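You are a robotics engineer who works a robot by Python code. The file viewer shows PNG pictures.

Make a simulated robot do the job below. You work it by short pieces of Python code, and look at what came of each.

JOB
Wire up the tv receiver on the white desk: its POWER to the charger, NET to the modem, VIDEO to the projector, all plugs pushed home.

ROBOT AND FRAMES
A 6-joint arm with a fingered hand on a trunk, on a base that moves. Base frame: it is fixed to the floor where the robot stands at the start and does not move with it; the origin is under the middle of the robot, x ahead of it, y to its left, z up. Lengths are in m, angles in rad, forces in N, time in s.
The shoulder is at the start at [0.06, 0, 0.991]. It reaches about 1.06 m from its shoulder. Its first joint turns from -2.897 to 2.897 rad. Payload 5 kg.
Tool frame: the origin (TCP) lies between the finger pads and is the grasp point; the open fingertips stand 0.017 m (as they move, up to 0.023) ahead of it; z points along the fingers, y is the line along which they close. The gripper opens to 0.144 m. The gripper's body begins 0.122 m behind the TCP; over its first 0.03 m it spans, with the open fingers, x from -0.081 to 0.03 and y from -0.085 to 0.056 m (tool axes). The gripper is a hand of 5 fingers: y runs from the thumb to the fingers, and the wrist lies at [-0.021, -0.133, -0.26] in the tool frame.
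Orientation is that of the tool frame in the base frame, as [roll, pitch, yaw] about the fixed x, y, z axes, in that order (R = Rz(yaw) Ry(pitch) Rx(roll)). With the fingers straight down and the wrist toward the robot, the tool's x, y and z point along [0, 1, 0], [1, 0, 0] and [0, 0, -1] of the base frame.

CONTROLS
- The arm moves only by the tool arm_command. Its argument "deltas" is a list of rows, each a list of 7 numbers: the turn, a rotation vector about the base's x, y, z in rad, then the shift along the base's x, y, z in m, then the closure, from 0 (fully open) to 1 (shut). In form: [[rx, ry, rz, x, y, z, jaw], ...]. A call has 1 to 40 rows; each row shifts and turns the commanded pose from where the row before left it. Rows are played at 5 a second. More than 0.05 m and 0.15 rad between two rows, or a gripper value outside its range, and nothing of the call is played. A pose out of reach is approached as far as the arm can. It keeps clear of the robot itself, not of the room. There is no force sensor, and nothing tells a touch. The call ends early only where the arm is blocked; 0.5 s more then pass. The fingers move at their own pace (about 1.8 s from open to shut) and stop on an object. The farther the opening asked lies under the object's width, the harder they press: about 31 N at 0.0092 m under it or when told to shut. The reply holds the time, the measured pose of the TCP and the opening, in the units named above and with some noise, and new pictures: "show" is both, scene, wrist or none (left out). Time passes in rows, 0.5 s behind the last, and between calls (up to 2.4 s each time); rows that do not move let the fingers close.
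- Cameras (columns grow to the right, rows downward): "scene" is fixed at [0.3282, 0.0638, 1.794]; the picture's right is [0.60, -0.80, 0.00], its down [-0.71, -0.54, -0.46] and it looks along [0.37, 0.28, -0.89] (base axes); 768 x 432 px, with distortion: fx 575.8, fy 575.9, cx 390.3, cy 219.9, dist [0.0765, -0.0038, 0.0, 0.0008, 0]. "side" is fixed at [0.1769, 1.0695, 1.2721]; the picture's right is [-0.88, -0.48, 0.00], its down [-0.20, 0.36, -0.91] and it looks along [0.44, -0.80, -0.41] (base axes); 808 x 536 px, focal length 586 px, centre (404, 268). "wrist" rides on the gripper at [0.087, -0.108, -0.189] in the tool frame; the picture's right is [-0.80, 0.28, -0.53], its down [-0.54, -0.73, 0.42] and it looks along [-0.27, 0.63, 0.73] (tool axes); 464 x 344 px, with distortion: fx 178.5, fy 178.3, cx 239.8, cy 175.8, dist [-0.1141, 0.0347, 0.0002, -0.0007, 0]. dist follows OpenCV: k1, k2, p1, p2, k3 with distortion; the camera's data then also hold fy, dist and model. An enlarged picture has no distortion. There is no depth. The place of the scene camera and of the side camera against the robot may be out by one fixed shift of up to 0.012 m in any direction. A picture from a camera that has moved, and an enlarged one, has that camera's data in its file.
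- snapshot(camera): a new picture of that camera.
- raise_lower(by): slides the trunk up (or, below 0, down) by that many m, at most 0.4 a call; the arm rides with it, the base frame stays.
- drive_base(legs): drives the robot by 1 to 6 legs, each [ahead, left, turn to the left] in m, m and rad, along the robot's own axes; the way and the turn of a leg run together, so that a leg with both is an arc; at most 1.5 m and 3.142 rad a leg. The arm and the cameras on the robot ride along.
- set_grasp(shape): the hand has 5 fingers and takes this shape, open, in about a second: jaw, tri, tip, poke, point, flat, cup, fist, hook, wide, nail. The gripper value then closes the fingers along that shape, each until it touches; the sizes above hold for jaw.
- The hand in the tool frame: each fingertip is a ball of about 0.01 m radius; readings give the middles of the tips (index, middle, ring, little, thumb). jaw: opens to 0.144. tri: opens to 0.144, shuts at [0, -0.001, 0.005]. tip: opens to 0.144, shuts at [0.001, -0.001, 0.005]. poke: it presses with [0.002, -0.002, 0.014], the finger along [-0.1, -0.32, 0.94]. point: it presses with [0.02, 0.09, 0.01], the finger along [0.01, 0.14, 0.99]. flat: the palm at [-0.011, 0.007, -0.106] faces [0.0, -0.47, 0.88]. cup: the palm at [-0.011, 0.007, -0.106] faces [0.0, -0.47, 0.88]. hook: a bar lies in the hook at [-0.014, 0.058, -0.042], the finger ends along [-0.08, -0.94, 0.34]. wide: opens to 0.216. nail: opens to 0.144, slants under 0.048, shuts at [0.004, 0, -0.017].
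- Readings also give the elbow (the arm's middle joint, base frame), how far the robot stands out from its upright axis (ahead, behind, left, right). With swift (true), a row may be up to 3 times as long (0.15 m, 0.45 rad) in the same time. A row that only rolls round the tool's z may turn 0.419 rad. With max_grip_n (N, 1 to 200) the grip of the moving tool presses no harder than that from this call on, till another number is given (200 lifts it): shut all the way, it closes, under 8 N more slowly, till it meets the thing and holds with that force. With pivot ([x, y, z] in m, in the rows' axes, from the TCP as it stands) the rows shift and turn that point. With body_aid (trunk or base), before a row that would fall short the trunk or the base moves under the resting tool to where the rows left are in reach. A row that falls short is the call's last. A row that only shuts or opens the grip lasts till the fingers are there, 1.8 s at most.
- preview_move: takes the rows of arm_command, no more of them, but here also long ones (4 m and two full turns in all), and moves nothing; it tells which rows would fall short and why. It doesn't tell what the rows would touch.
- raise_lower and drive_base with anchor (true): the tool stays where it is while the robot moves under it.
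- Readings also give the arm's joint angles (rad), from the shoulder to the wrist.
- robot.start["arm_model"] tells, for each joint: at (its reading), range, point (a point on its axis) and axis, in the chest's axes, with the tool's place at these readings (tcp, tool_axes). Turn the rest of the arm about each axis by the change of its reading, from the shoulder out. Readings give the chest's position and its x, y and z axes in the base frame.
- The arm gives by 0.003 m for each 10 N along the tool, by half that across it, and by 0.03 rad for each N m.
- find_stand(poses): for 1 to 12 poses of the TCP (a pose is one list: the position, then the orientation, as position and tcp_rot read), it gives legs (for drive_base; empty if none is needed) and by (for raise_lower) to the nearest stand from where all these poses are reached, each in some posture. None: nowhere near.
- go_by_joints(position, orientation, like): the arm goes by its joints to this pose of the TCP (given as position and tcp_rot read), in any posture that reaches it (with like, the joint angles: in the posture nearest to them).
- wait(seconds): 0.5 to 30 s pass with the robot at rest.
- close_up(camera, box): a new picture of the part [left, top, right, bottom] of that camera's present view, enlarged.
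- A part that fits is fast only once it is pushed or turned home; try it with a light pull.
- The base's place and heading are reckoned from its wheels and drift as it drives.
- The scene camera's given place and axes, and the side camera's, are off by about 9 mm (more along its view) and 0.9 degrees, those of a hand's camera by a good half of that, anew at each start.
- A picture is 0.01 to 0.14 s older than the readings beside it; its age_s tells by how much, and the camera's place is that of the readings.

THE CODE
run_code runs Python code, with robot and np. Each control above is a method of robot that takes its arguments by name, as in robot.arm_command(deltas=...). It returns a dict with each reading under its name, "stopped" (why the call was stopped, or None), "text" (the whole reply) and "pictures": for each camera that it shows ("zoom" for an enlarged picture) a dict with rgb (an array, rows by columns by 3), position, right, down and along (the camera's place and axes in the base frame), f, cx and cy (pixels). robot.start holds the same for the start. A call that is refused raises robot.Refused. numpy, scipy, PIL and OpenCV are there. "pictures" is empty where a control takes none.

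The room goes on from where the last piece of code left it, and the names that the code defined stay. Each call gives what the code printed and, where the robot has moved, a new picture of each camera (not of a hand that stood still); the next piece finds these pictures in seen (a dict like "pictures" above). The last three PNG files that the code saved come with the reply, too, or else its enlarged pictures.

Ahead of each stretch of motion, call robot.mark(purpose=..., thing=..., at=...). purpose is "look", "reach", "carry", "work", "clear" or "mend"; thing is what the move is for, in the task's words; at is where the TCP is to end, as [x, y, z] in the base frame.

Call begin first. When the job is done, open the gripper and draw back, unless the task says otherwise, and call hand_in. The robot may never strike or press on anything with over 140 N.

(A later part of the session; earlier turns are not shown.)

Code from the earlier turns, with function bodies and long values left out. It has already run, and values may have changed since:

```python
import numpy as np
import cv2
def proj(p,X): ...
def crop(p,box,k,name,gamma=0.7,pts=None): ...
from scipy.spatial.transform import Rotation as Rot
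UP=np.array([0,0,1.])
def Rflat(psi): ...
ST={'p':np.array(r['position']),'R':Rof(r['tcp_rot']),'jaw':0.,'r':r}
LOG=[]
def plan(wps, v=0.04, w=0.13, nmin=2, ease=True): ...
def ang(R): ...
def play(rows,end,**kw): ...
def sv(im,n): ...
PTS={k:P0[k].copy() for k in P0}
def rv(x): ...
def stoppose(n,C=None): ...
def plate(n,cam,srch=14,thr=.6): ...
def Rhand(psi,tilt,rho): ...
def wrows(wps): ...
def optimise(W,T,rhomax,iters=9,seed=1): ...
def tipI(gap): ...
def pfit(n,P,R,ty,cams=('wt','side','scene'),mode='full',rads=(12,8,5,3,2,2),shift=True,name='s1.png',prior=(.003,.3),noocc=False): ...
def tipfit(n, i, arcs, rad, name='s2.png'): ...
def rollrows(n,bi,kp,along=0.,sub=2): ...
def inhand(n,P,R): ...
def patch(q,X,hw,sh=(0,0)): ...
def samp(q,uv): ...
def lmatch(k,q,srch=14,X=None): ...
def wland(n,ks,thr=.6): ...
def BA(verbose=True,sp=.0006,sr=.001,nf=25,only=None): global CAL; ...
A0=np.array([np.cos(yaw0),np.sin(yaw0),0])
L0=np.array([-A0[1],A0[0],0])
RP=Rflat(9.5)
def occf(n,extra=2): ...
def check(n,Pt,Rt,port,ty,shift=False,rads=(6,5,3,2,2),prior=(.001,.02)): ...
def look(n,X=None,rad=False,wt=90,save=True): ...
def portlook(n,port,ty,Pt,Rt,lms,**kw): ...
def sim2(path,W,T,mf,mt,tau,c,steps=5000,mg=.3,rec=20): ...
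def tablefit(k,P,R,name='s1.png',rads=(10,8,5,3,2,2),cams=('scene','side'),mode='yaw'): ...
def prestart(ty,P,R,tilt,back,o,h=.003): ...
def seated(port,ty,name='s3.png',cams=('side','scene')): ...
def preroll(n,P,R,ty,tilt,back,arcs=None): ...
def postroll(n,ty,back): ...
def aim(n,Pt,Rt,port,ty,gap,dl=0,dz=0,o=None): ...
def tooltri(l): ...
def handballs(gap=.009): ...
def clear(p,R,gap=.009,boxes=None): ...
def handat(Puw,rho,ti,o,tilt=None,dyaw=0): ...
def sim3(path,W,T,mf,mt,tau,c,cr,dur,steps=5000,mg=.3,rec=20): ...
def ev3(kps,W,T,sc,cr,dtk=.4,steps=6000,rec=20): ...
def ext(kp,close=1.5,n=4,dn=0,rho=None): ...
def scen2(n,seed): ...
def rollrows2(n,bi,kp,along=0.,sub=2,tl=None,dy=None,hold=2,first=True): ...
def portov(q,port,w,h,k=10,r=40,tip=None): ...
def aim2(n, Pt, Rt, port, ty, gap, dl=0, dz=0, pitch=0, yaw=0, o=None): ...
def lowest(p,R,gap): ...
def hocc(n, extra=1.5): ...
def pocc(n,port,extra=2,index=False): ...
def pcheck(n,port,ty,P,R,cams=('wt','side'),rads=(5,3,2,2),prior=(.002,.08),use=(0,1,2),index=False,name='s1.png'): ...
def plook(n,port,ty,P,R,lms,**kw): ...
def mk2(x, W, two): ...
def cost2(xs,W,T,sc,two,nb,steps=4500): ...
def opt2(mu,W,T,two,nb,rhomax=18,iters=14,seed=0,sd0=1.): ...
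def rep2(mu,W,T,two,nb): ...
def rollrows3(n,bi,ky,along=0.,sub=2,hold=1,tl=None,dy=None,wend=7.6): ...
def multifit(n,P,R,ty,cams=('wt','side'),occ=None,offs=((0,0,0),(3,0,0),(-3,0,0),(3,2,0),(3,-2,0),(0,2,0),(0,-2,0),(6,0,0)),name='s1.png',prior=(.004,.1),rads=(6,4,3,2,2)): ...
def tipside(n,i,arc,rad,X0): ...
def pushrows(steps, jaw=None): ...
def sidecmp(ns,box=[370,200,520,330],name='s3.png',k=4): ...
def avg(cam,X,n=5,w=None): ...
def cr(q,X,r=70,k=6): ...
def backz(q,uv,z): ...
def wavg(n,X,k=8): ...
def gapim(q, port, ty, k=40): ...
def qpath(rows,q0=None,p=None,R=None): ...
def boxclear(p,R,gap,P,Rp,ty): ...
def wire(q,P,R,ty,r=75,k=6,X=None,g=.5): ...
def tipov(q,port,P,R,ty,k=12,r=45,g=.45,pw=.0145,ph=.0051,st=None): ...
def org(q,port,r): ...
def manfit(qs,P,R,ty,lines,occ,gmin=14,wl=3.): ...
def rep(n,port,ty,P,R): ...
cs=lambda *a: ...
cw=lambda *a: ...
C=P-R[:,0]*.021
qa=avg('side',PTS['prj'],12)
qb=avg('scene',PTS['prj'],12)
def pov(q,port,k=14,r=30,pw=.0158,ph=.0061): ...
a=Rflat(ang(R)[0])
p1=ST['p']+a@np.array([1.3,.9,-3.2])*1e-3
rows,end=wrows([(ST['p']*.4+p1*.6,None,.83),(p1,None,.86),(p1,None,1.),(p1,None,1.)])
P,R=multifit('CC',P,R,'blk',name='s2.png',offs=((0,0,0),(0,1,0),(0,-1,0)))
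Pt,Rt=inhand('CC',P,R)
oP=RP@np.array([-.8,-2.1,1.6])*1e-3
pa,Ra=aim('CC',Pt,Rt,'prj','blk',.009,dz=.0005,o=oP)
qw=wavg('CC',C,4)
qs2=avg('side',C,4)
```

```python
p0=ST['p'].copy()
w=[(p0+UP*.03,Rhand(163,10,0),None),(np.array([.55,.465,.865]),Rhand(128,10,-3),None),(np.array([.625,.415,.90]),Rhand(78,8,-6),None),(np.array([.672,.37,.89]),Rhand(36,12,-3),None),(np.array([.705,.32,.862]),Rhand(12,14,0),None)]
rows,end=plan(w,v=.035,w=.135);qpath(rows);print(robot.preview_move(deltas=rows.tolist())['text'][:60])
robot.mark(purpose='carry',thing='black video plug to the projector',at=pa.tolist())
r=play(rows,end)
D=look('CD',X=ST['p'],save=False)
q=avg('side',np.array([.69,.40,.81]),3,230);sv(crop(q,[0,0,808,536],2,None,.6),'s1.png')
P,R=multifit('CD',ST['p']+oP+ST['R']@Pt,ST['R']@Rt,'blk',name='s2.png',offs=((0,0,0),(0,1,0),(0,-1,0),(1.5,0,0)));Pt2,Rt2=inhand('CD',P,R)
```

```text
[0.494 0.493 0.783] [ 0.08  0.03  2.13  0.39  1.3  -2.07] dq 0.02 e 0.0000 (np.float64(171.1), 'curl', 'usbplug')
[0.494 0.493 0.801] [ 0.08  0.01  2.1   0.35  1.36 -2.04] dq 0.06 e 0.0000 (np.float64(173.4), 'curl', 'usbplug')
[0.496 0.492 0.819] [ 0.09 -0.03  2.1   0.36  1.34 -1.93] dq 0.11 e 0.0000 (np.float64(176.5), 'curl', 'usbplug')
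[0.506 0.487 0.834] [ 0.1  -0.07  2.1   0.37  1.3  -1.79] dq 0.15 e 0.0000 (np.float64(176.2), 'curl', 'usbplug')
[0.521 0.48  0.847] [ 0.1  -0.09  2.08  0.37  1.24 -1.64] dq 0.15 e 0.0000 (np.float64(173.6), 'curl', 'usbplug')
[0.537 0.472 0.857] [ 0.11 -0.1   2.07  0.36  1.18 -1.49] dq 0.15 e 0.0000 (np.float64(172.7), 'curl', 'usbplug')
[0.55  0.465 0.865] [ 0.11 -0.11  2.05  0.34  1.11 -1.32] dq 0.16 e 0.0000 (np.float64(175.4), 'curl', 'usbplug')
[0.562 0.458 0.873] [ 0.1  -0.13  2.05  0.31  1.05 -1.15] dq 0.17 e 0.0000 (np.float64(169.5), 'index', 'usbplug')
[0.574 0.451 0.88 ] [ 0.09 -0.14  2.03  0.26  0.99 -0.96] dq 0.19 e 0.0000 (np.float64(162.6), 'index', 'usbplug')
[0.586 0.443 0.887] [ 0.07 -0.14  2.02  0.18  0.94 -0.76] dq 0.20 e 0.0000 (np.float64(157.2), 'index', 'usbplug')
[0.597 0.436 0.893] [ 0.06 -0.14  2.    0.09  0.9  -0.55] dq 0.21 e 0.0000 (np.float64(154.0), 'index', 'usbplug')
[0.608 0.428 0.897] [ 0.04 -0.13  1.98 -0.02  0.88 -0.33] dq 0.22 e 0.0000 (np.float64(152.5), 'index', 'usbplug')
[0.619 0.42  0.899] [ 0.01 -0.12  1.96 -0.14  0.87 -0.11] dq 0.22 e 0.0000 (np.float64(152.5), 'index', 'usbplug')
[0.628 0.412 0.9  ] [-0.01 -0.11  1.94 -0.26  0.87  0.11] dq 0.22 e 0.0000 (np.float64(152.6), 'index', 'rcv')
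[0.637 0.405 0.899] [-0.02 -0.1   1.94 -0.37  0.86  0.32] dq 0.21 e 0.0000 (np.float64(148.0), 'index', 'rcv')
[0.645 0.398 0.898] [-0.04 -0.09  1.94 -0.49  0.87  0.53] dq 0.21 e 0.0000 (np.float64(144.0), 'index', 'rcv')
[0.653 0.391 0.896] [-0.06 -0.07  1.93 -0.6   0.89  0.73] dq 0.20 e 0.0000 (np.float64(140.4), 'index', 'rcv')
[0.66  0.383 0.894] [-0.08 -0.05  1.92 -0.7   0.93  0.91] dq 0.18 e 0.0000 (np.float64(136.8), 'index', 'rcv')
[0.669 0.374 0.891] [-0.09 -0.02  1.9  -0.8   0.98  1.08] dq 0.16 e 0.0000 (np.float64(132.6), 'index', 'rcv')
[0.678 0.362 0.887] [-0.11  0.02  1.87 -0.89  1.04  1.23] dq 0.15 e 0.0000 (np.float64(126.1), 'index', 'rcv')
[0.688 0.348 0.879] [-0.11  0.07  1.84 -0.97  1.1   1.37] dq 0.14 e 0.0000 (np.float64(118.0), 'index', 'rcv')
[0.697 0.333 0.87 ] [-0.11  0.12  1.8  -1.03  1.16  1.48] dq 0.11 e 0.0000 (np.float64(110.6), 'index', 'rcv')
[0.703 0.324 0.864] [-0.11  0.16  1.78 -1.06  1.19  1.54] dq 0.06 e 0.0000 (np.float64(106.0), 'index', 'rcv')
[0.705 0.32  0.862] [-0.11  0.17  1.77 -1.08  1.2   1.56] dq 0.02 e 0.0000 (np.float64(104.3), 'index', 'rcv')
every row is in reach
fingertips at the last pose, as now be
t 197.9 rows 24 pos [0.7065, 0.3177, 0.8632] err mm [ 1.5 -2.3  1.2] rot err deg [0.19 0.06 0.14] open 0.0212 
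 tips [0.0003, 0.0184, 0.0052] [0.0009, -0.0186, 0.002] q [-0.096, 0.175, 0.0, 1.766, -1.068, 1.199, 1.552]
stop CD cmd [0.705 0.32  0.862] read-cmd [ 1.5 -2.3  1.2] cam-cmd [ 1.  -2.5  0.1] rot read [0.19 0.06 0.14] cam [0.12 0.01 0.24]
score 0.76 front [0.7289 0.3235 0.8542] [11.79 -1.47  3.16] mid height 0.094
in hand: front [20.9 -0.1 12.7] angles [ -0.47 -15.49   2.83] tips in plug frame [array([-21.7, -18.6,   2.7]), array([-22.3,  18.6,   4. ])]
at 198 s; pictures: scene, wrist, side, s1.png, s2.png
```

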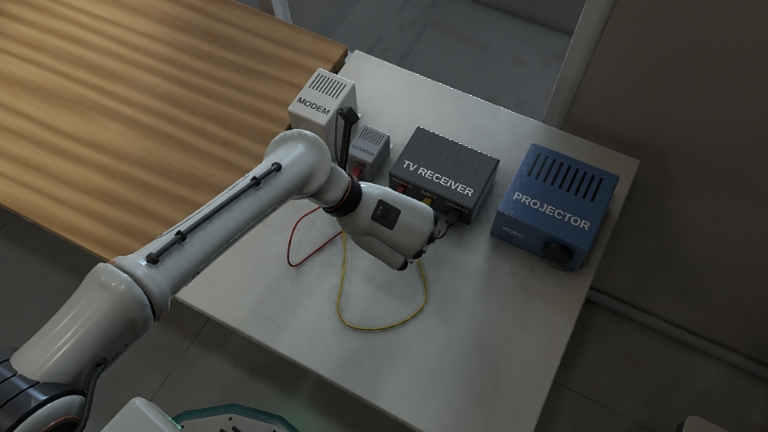

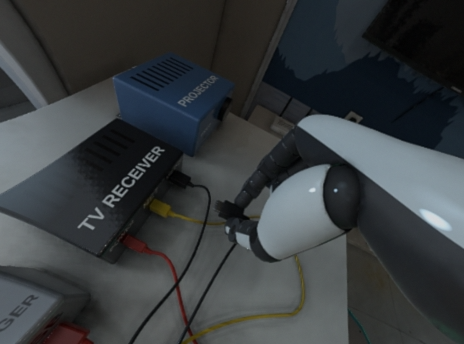

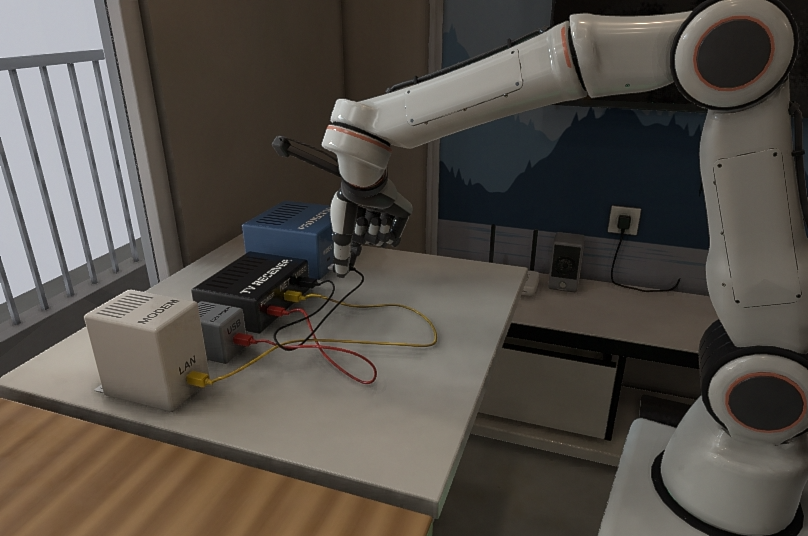

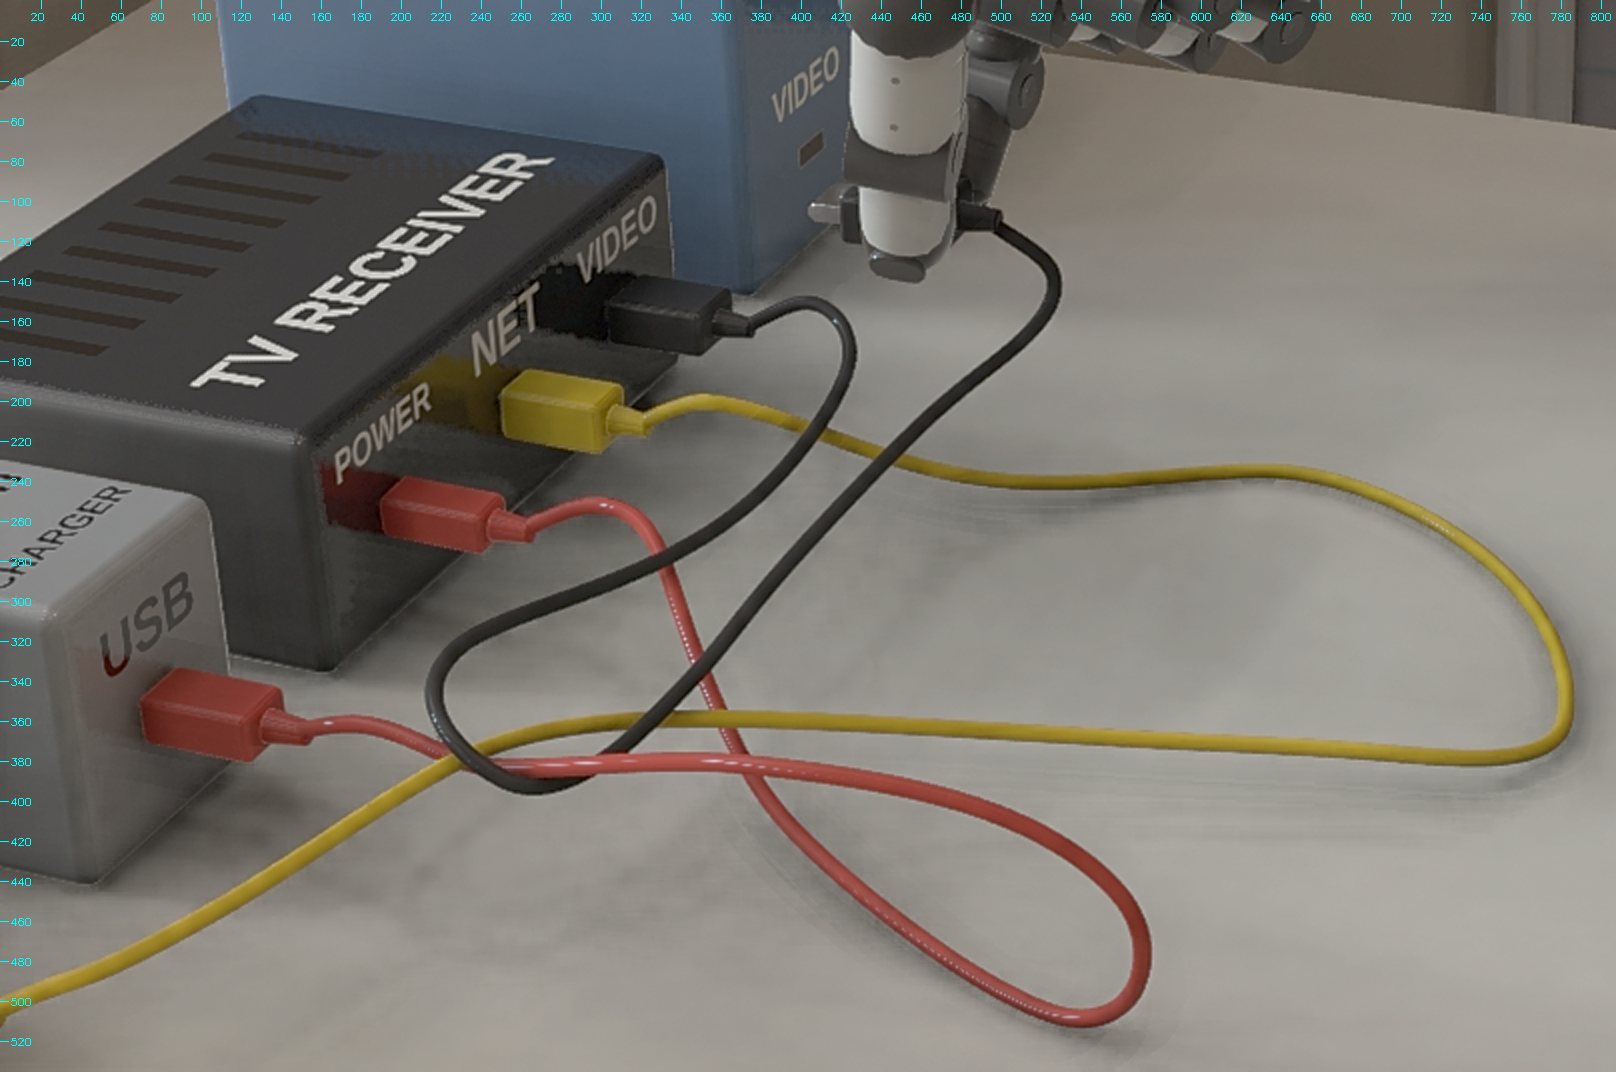

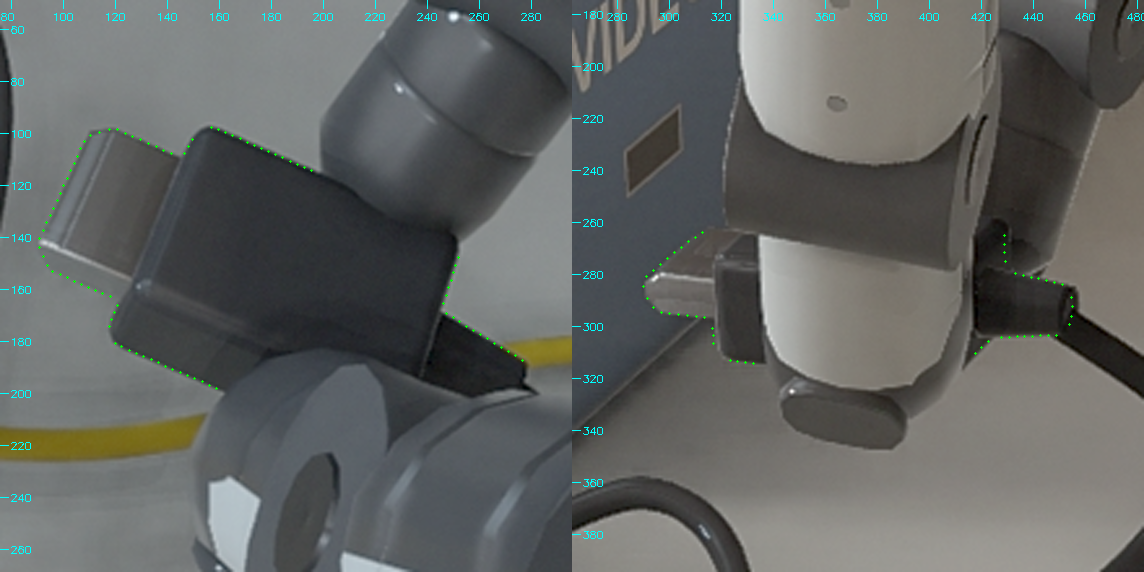

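```python
Pt,Rt=Pt2,Rt2;oP=RP@np.array([-.5,-2.3,1.5])*1e-3
pa,Ra=aim('CD',Pt,Rt,'prj','blk',.008,dz=.0003,o=oP);print(pa,ang(RP.T@Ra@Rot.from_euler('x',180,degrees=True).as_matrix()))
w=[(np.array([.738,.25,.842]),Ra,None),(pa-A0*.028+L0*.012+UP*.016,Ra,None),(pa-A0*.008+UP*.002,Ra,None),(pa,Ra,None)]
rows,end=plan(w,v=.02,w=.135);qpath(rows)
robot.mark(purpose='carry',thing='black video plug to the projector',at=pa.tolist())
r=play(rows,end)
Pt,Rt,P,R=plook('CE','prj','blk',ST['p']+oP+ST['R']@Pt,ST['R']@Rt,['t_rec','t_ver','t_pro','t_tor'],rads=(6,4,3,2,2))
q=avg('side',np.array([.72,.38,.80]),3,230);sv(crop(q,[0,0,808,536],2,None,.6),'s2.png')
qs_=avg('side',PTS['prj']-A0*.01,10);qw_=wavg('CE',PTS['prj']-A0*.01,6)
sv(np.hstack([tipov(qs_,'prj',P,R,'blk',k=10,r=40),tipov(qw_,'prj',P,R,'blk',k=6,r=67)[:800,:800]]),'s3.png')
```

```text
[0.8037 0.1804 0.7979] [ 1.3  15.44 -3.06]
[0.706 0.317 0.861] [-0.1   0.18  1.77 -1.08  1.2   1.56] dq 0.01 e 0.0000 (np.float64(103.3), 'index', 'rcv')
[0.71  0.307 0.859] [-0.09  0.19  1.77 -1.08  1.18  1.57] dq 0.01 e 0.0000 (np.float64(100.5), 'index', 'rcv')
[0.717 0.293 0.855] [-0.06  0.2   1.76 -1.09  1.16  1.58] dq 0.02 e 0.0000 (np.float64(95.8), 'index', 'rcv')
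[0.725 0.276 0.851] [-0.04  0.23  1.75 -1.11  1.13  1.6 ] dq 0.03 e 0.0000 (np.float64(90.1), 'index', 'rcv')
[0.733 0.26  0.845] [-0.01  0.25  1.73 -1.12  1.11  1.61] dq 0.03 e 0.0000 (np.float64(84.3), 'index', 'rcv')
[0.741 0.244 0.84 ] [ 0.02  0.28  1.72 -1.13  1.08  1.62] dq 0.03 e 0.0000 (np.float64(78.5), 'index', 'prj')
[0.749 0.227 0.834] [ 0.05  0.3   1.69 -1.12  1.05  1.61] dq 0.03 e 0.0000 (np.float64(72.8), 'index', 'prj')
[0.757 0.209 0.827] [ 0.08  0.34  1.67 -1.11  1.02  1.6 ] dq 0.03 e 0.0000 (np.float64(67.6), 'index', 'prj')
[0.766 0.195 0.82 ] [ 0.1   0.37  1.64 -1.1   1.    1.59] dq 0.04 e 0.0000 (np.float64(60.9), 'index', 'prj')
[0.778 0.185 0.811] [ 0.12  0.41  1.6  -1.1   0.98  1.59] dq 0.04 e 0.0000 (np.float64(51.3), 'index', 'prj')
[0.791 0.18  0.802] [ 0.13  0.46  1.56 -1.1   0.98  1.59] dq 0.05 e 0.0000 (np.float64(36.6), 'index2', 'lens')
[0.8   0.18  0.799] [ 0.12  0.49  1.52 -1.1   0.98  1.58] dq 0.03 e 0.0000 (np.float64(28.0), 'index2', 'lens')
[0.804 0.18  0.798] [ 0.12  0.5   1.51 -1.1   0.99  1.58] dq 0.01 e 0.0000 (np.float64(25.1), 'index2', 'lens')
t 201.5 rows 13 pos [0.8037, 0.1773, 0.7995] err mm [-0.  -3.1  1.6] rot err deg [-0.11 -0.05 -0.  ] open 0.0212 
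 tips [0.0003, 0.0184, 0.0052] [0.0009, -0.0186, 0.002] q [0.127, 0.497, 0.0, 1.506, -1.094, 0.981, 1.576]
stop CE cmd [0.8037 0.1804 0.7979] read-cmd [-0.  -3.1  1.6] cam-cmd [ 0.7 -2.9  2.7] rot read [-0.11 -0.05 -0.  ] cam [-0.16 -0.18  0.04]
plate CE scene [-1.18  2.63] 0.93
t_rec out of view
CE t_ver 0.7 [-2.3 -5.4]
CE t_pro 0.93 [-0.5 -6.9]
CE t_tor 0.98 [ 0.4 -6.1]
true-cmd (in,left,up) [ 0.1 -1.8  0.8]
in hand: front [20.5  0.2 13.8] angles [  0.14 -15.8    0.97] tips in plug frame [array([-21.8, -18.1,   3.1]), array([-22. ,  18.9,   5.7])]
tip (in,left,up) [-7.52  0.33 -1.59] front [-16.72   0.23  -1.55] angles [ 0.64 -0.23 -2.24] e 0.26
at 202 s; pictures: scene, wrist, side, s1.png, s2.png, s3.png
```

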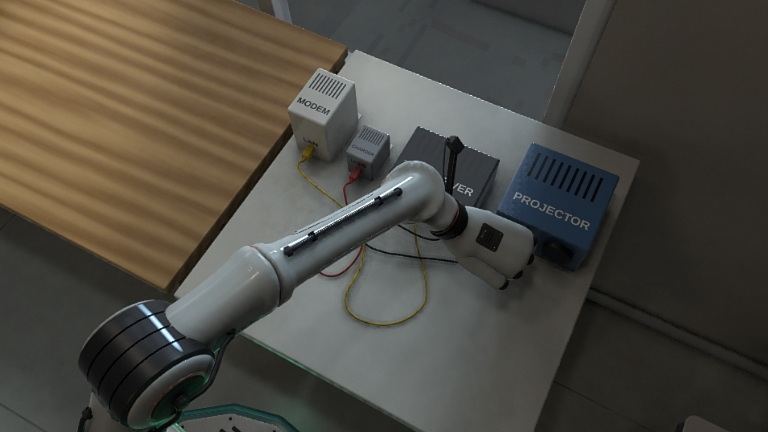

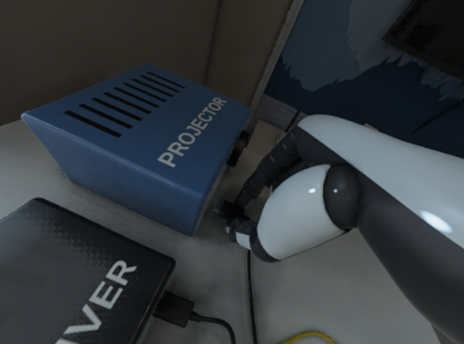

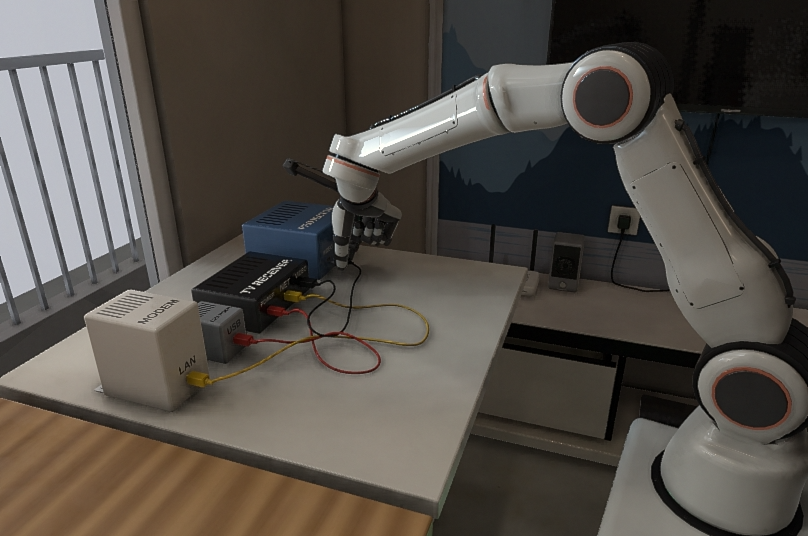

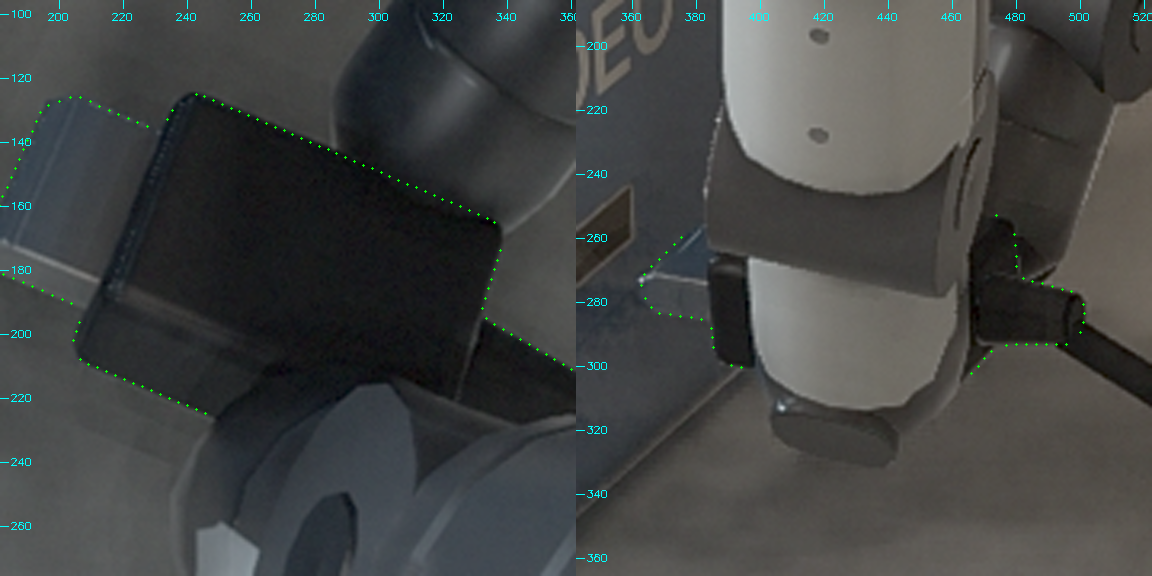

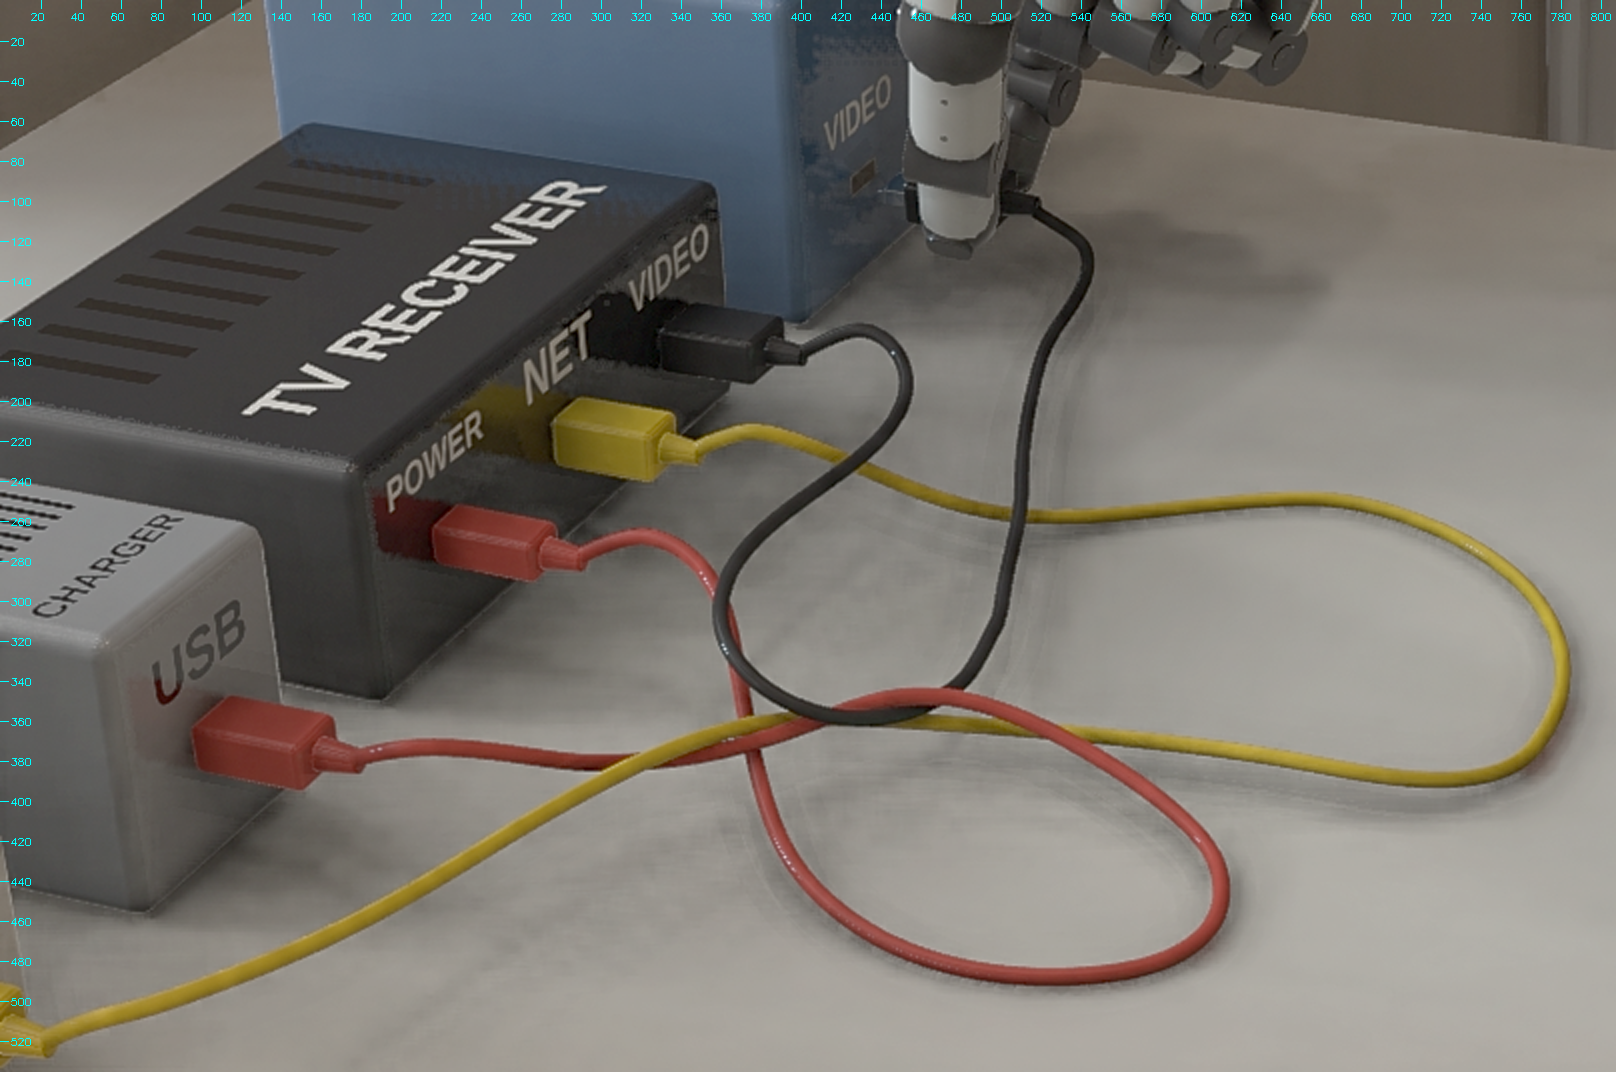

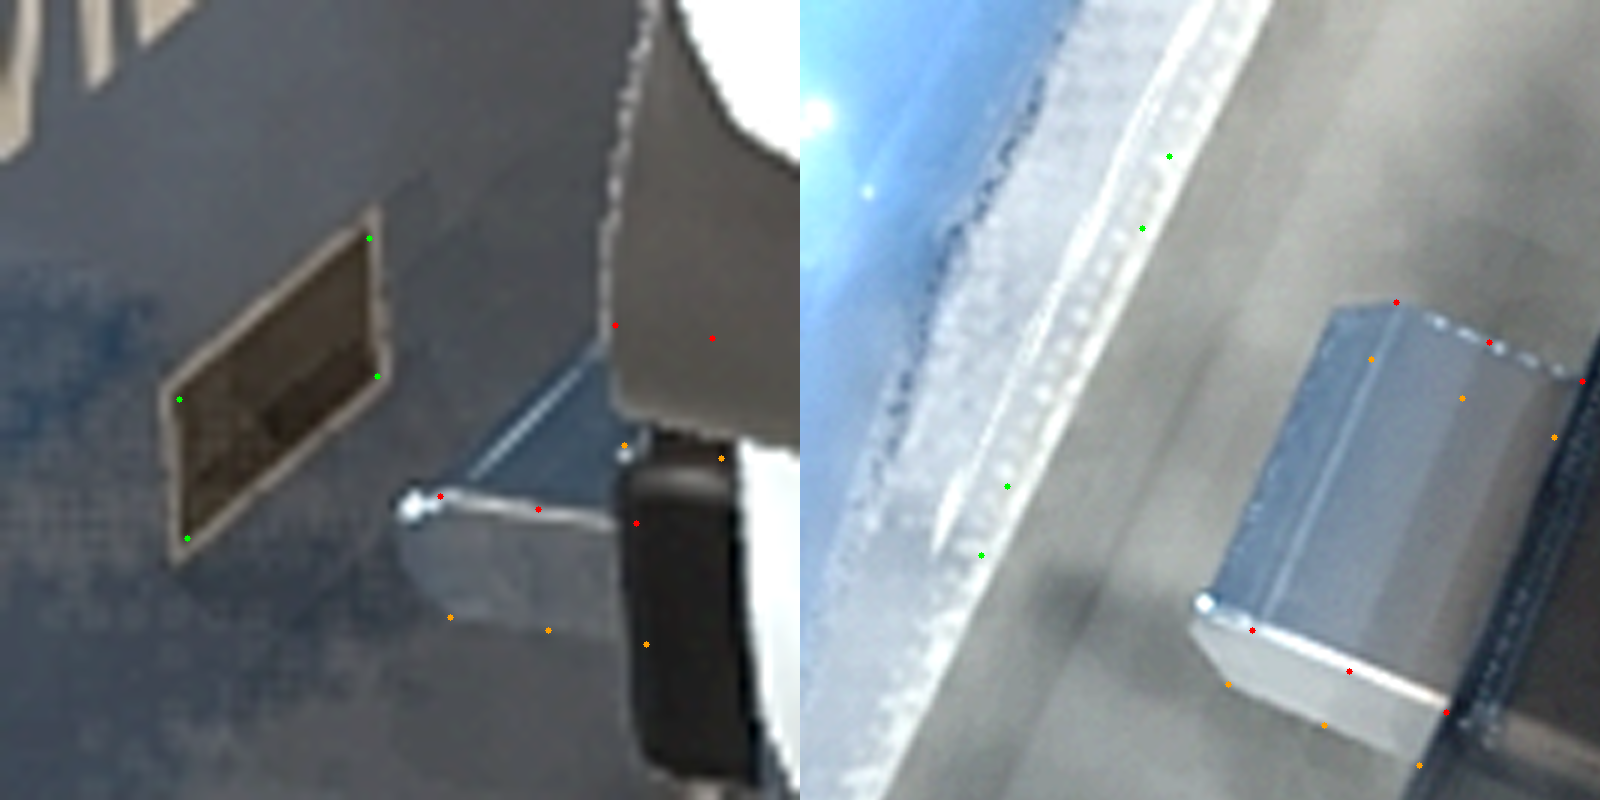

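```python
Rt_=Rt@rv(np.array([np.radians(.7),0,0]))
w=[(*aim2('CE',Pt,Rt_,'prj','blk',g,dz=.0001,dl=dl,yaw=y),None) for g,dl,y in ((.0045,0,0),(.002,0,0),(.0002,0,0),(-.0015,0,0),(-.003,0,-.5),(-.0045,-.0002,-2),(-.0045,-.0002,-2))]
w.insert(0,((ST['p']+w[0][0])/2,rv(Rot.from_matrix(w[0][1]@ST['R'].T).as_rotvec()/2)@ST['R'],None))
rows,end=wrows(w);print((rows[:,3:6]@RP*1e3).round(1).tolist())
robot.mark(purpose='work',thing='black video plug into the projector',at=end[0].tolist())
r=play(rows,end)
Pt,Rt,P,R=plook('CF','prj','blk',PTS['prj']-A0*.0066,RP,['t_ver','t_pro','t_tor'],use=(0,2),rads=(8,5,3,2,2))
qs_=avg('side',PTS['prj']-A0*.01,10);qw_=wavg('CF',PTS['prj']-A0*.01,6)
sv(np.hstack([tipov(qs_,'prj',P,R,'blk',k=10,r=40),tipov(qw_,'prj',P,R,'blk',k=6,r=67)[:800,:800]]),'s3.png')
```

```text
[[1.5, -0.1, 0.8], [1.5, -0.1, 0.8], [2.5, -0.0, 0.0], [1.8, 0.0, 0.0], [1.7, -0.0, 0.0], [1.5, 0.3, 0.0], [1.5, 0.7, 0.0], [0.0, 0.0, 0.0]]
t 203.4 rows 8 pos [0.8144, 0.1805, 0.801] err mm [-1.1 -2.6  1.5] rot err deg [-0.15  0.31 -0.19] open 0.0212 
 tips [0.0003, 0.0184, 0.0052] [-0.0012, -0.0175, 0.0032] q [0.12, 0.543, 0.0, 1.421, -1.065, 1.056, 1.545]
stop CF cmd [0.8155 0.1831 0.7995] read-cmd [-1.1 -2.6  1.5] cam-cmd [-1.3 -2.7  1.6] rot read [-0.15  0.31 -0.19] cam [-0.09  0.2  -0.09]
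plate CF scene [ 1.92 -0.26] 0.93
CF t_ver 0.71 [-0.6  5. ]
CF t_pro 0.92 [-0.2  2.4]
CF t_tor 0.98 [-0.2  1.3]
true-cmd (in,left,up) [-1.3 -2.   1. ]
in hand: front [20.1  0.  13.4] angles [  0.61 -15.42   2.96] tips in plug frame [array([-21.4, -18. ,   3.6]), array([-23. ,  18. ,   3.3])]
tip (in,left,up) [ 2.64 -0.22  0.46] front [-6.56  0.05  0.46] angles [-1.71  0.03  1.29] e 0.27
at 203 s; pictures: scene, wrist, side, s2.png, s1.png, s3.png
```

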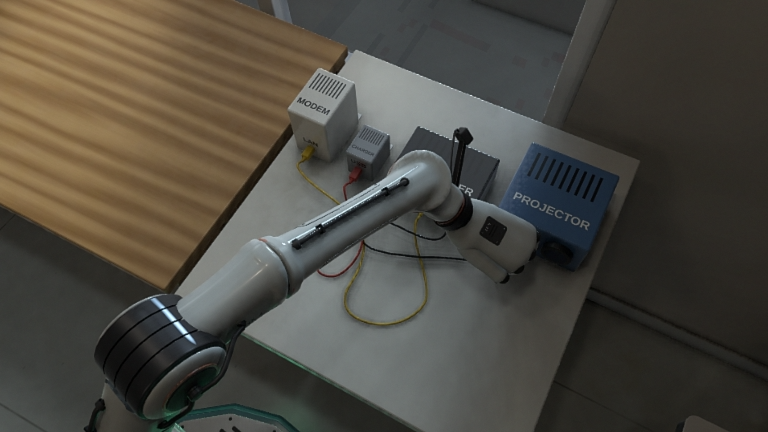

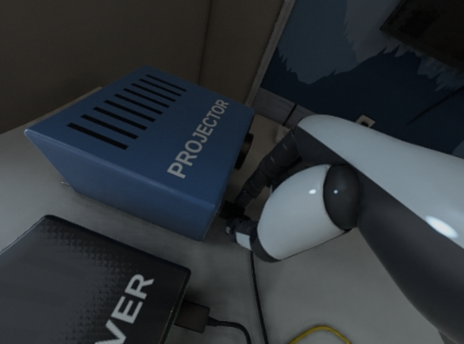

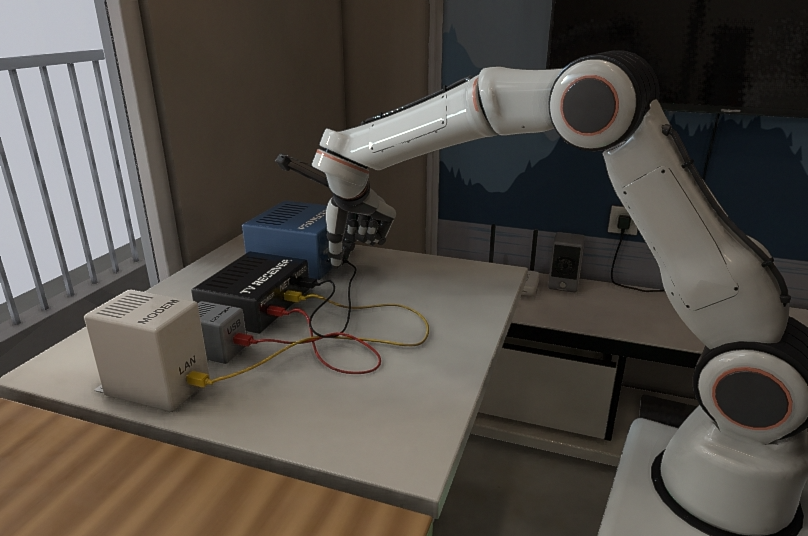

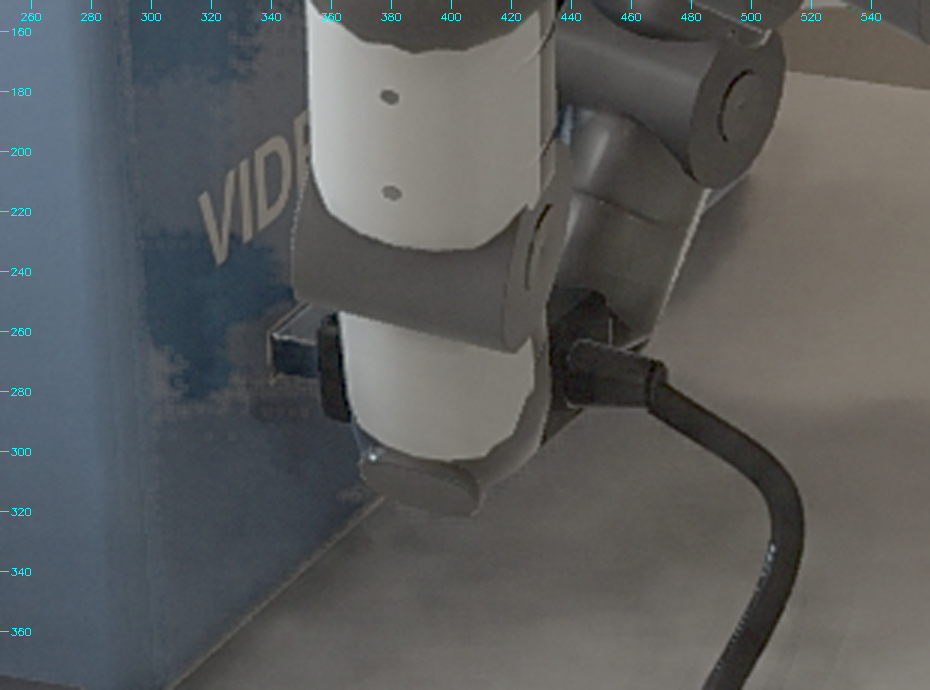

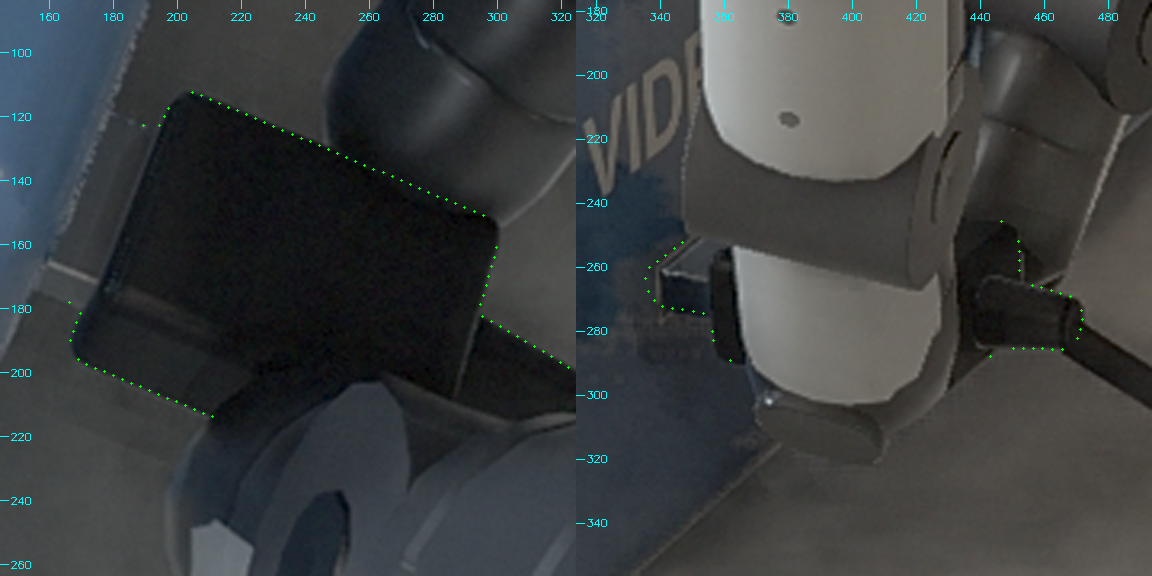

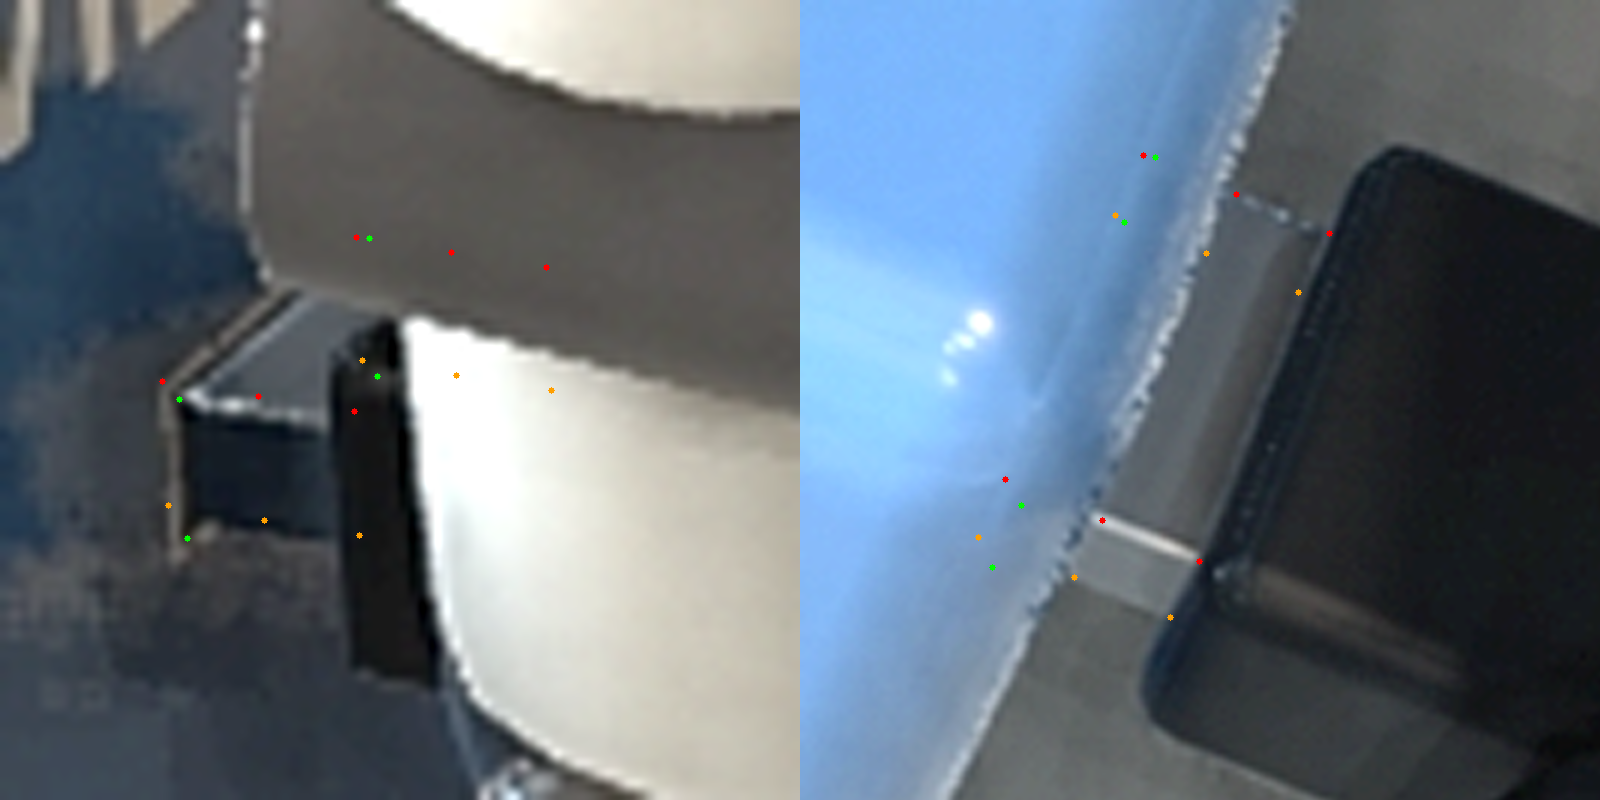

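```python
rows,end=pushrows([(.5,0,-.3,-.3,0),(2,0,-.6,-1.6,0),(4,0,-.8,-2.9,0),(6,0,-.9,-3.7,0),(8.5,0,-1.,-4.3,0),(8.5,0,-1.,-4.3,0)])
r=play(rows,end,max_grip_n=24)
Pt,Rt,P,R=plook('CG','prj','blk',PTS['prj']-A0*.002,RP,['t_ver','t_pro','t_tor'],use=(0,2),rads=(10,7,5,3,2,2))
sidecmp(['CF','CG'],[330,220,490,325],'s3.png',5)
```

```text
t 204.9 rows 6 pos [0.8216, 0.1815, 0.8001] err mm [-2.3 -3.2  1.6] rot err deg [-0.13  0.37  0.04] open 0.0196 
 tips [0.0027, 0.0181, 0.0043] [-0.002, -0.0165, 0.0027] q [0.105, 0.592, 0.0, 1.346, -1.091, 1.152, 1.56]
stop CG cmd [0.8239 0.1847 0.7985] read-cmd [-2.3 -3.2  1.6] cam-cmd [-1.9 -4.4  1.2] rot read [-0.13  0.37  0.04] cam [-0.07  0.41  0.05]
plate CG scene [-2.33 -0.9 ] 0.94
CG t_ver 0.7 [-0.3 -5.2]
CG t_pro 0.9 [-2.4  0.6]
CG t_tor 0.98 [-2.6  1.6]
true-cmd (in,left,up) [-2.8 -2.6  1.4]
in hand: front [19.3 -1.6 13.5] angles [  7.98 -16.18   4.48] tips in plug frame [array([-20.9, -16.9,   4.8]), array([-21.2,  18. ,   3.6])]
tip (in,left,up) [ 8.85 -0.12 -0.75] front [-0.35 -0.31 -0.55] angles [ 1.17 -1.24  0.98] e 0.26
at 205 s; pictures: scene, wrist, side, s2.png, s1.png, s3.png
```

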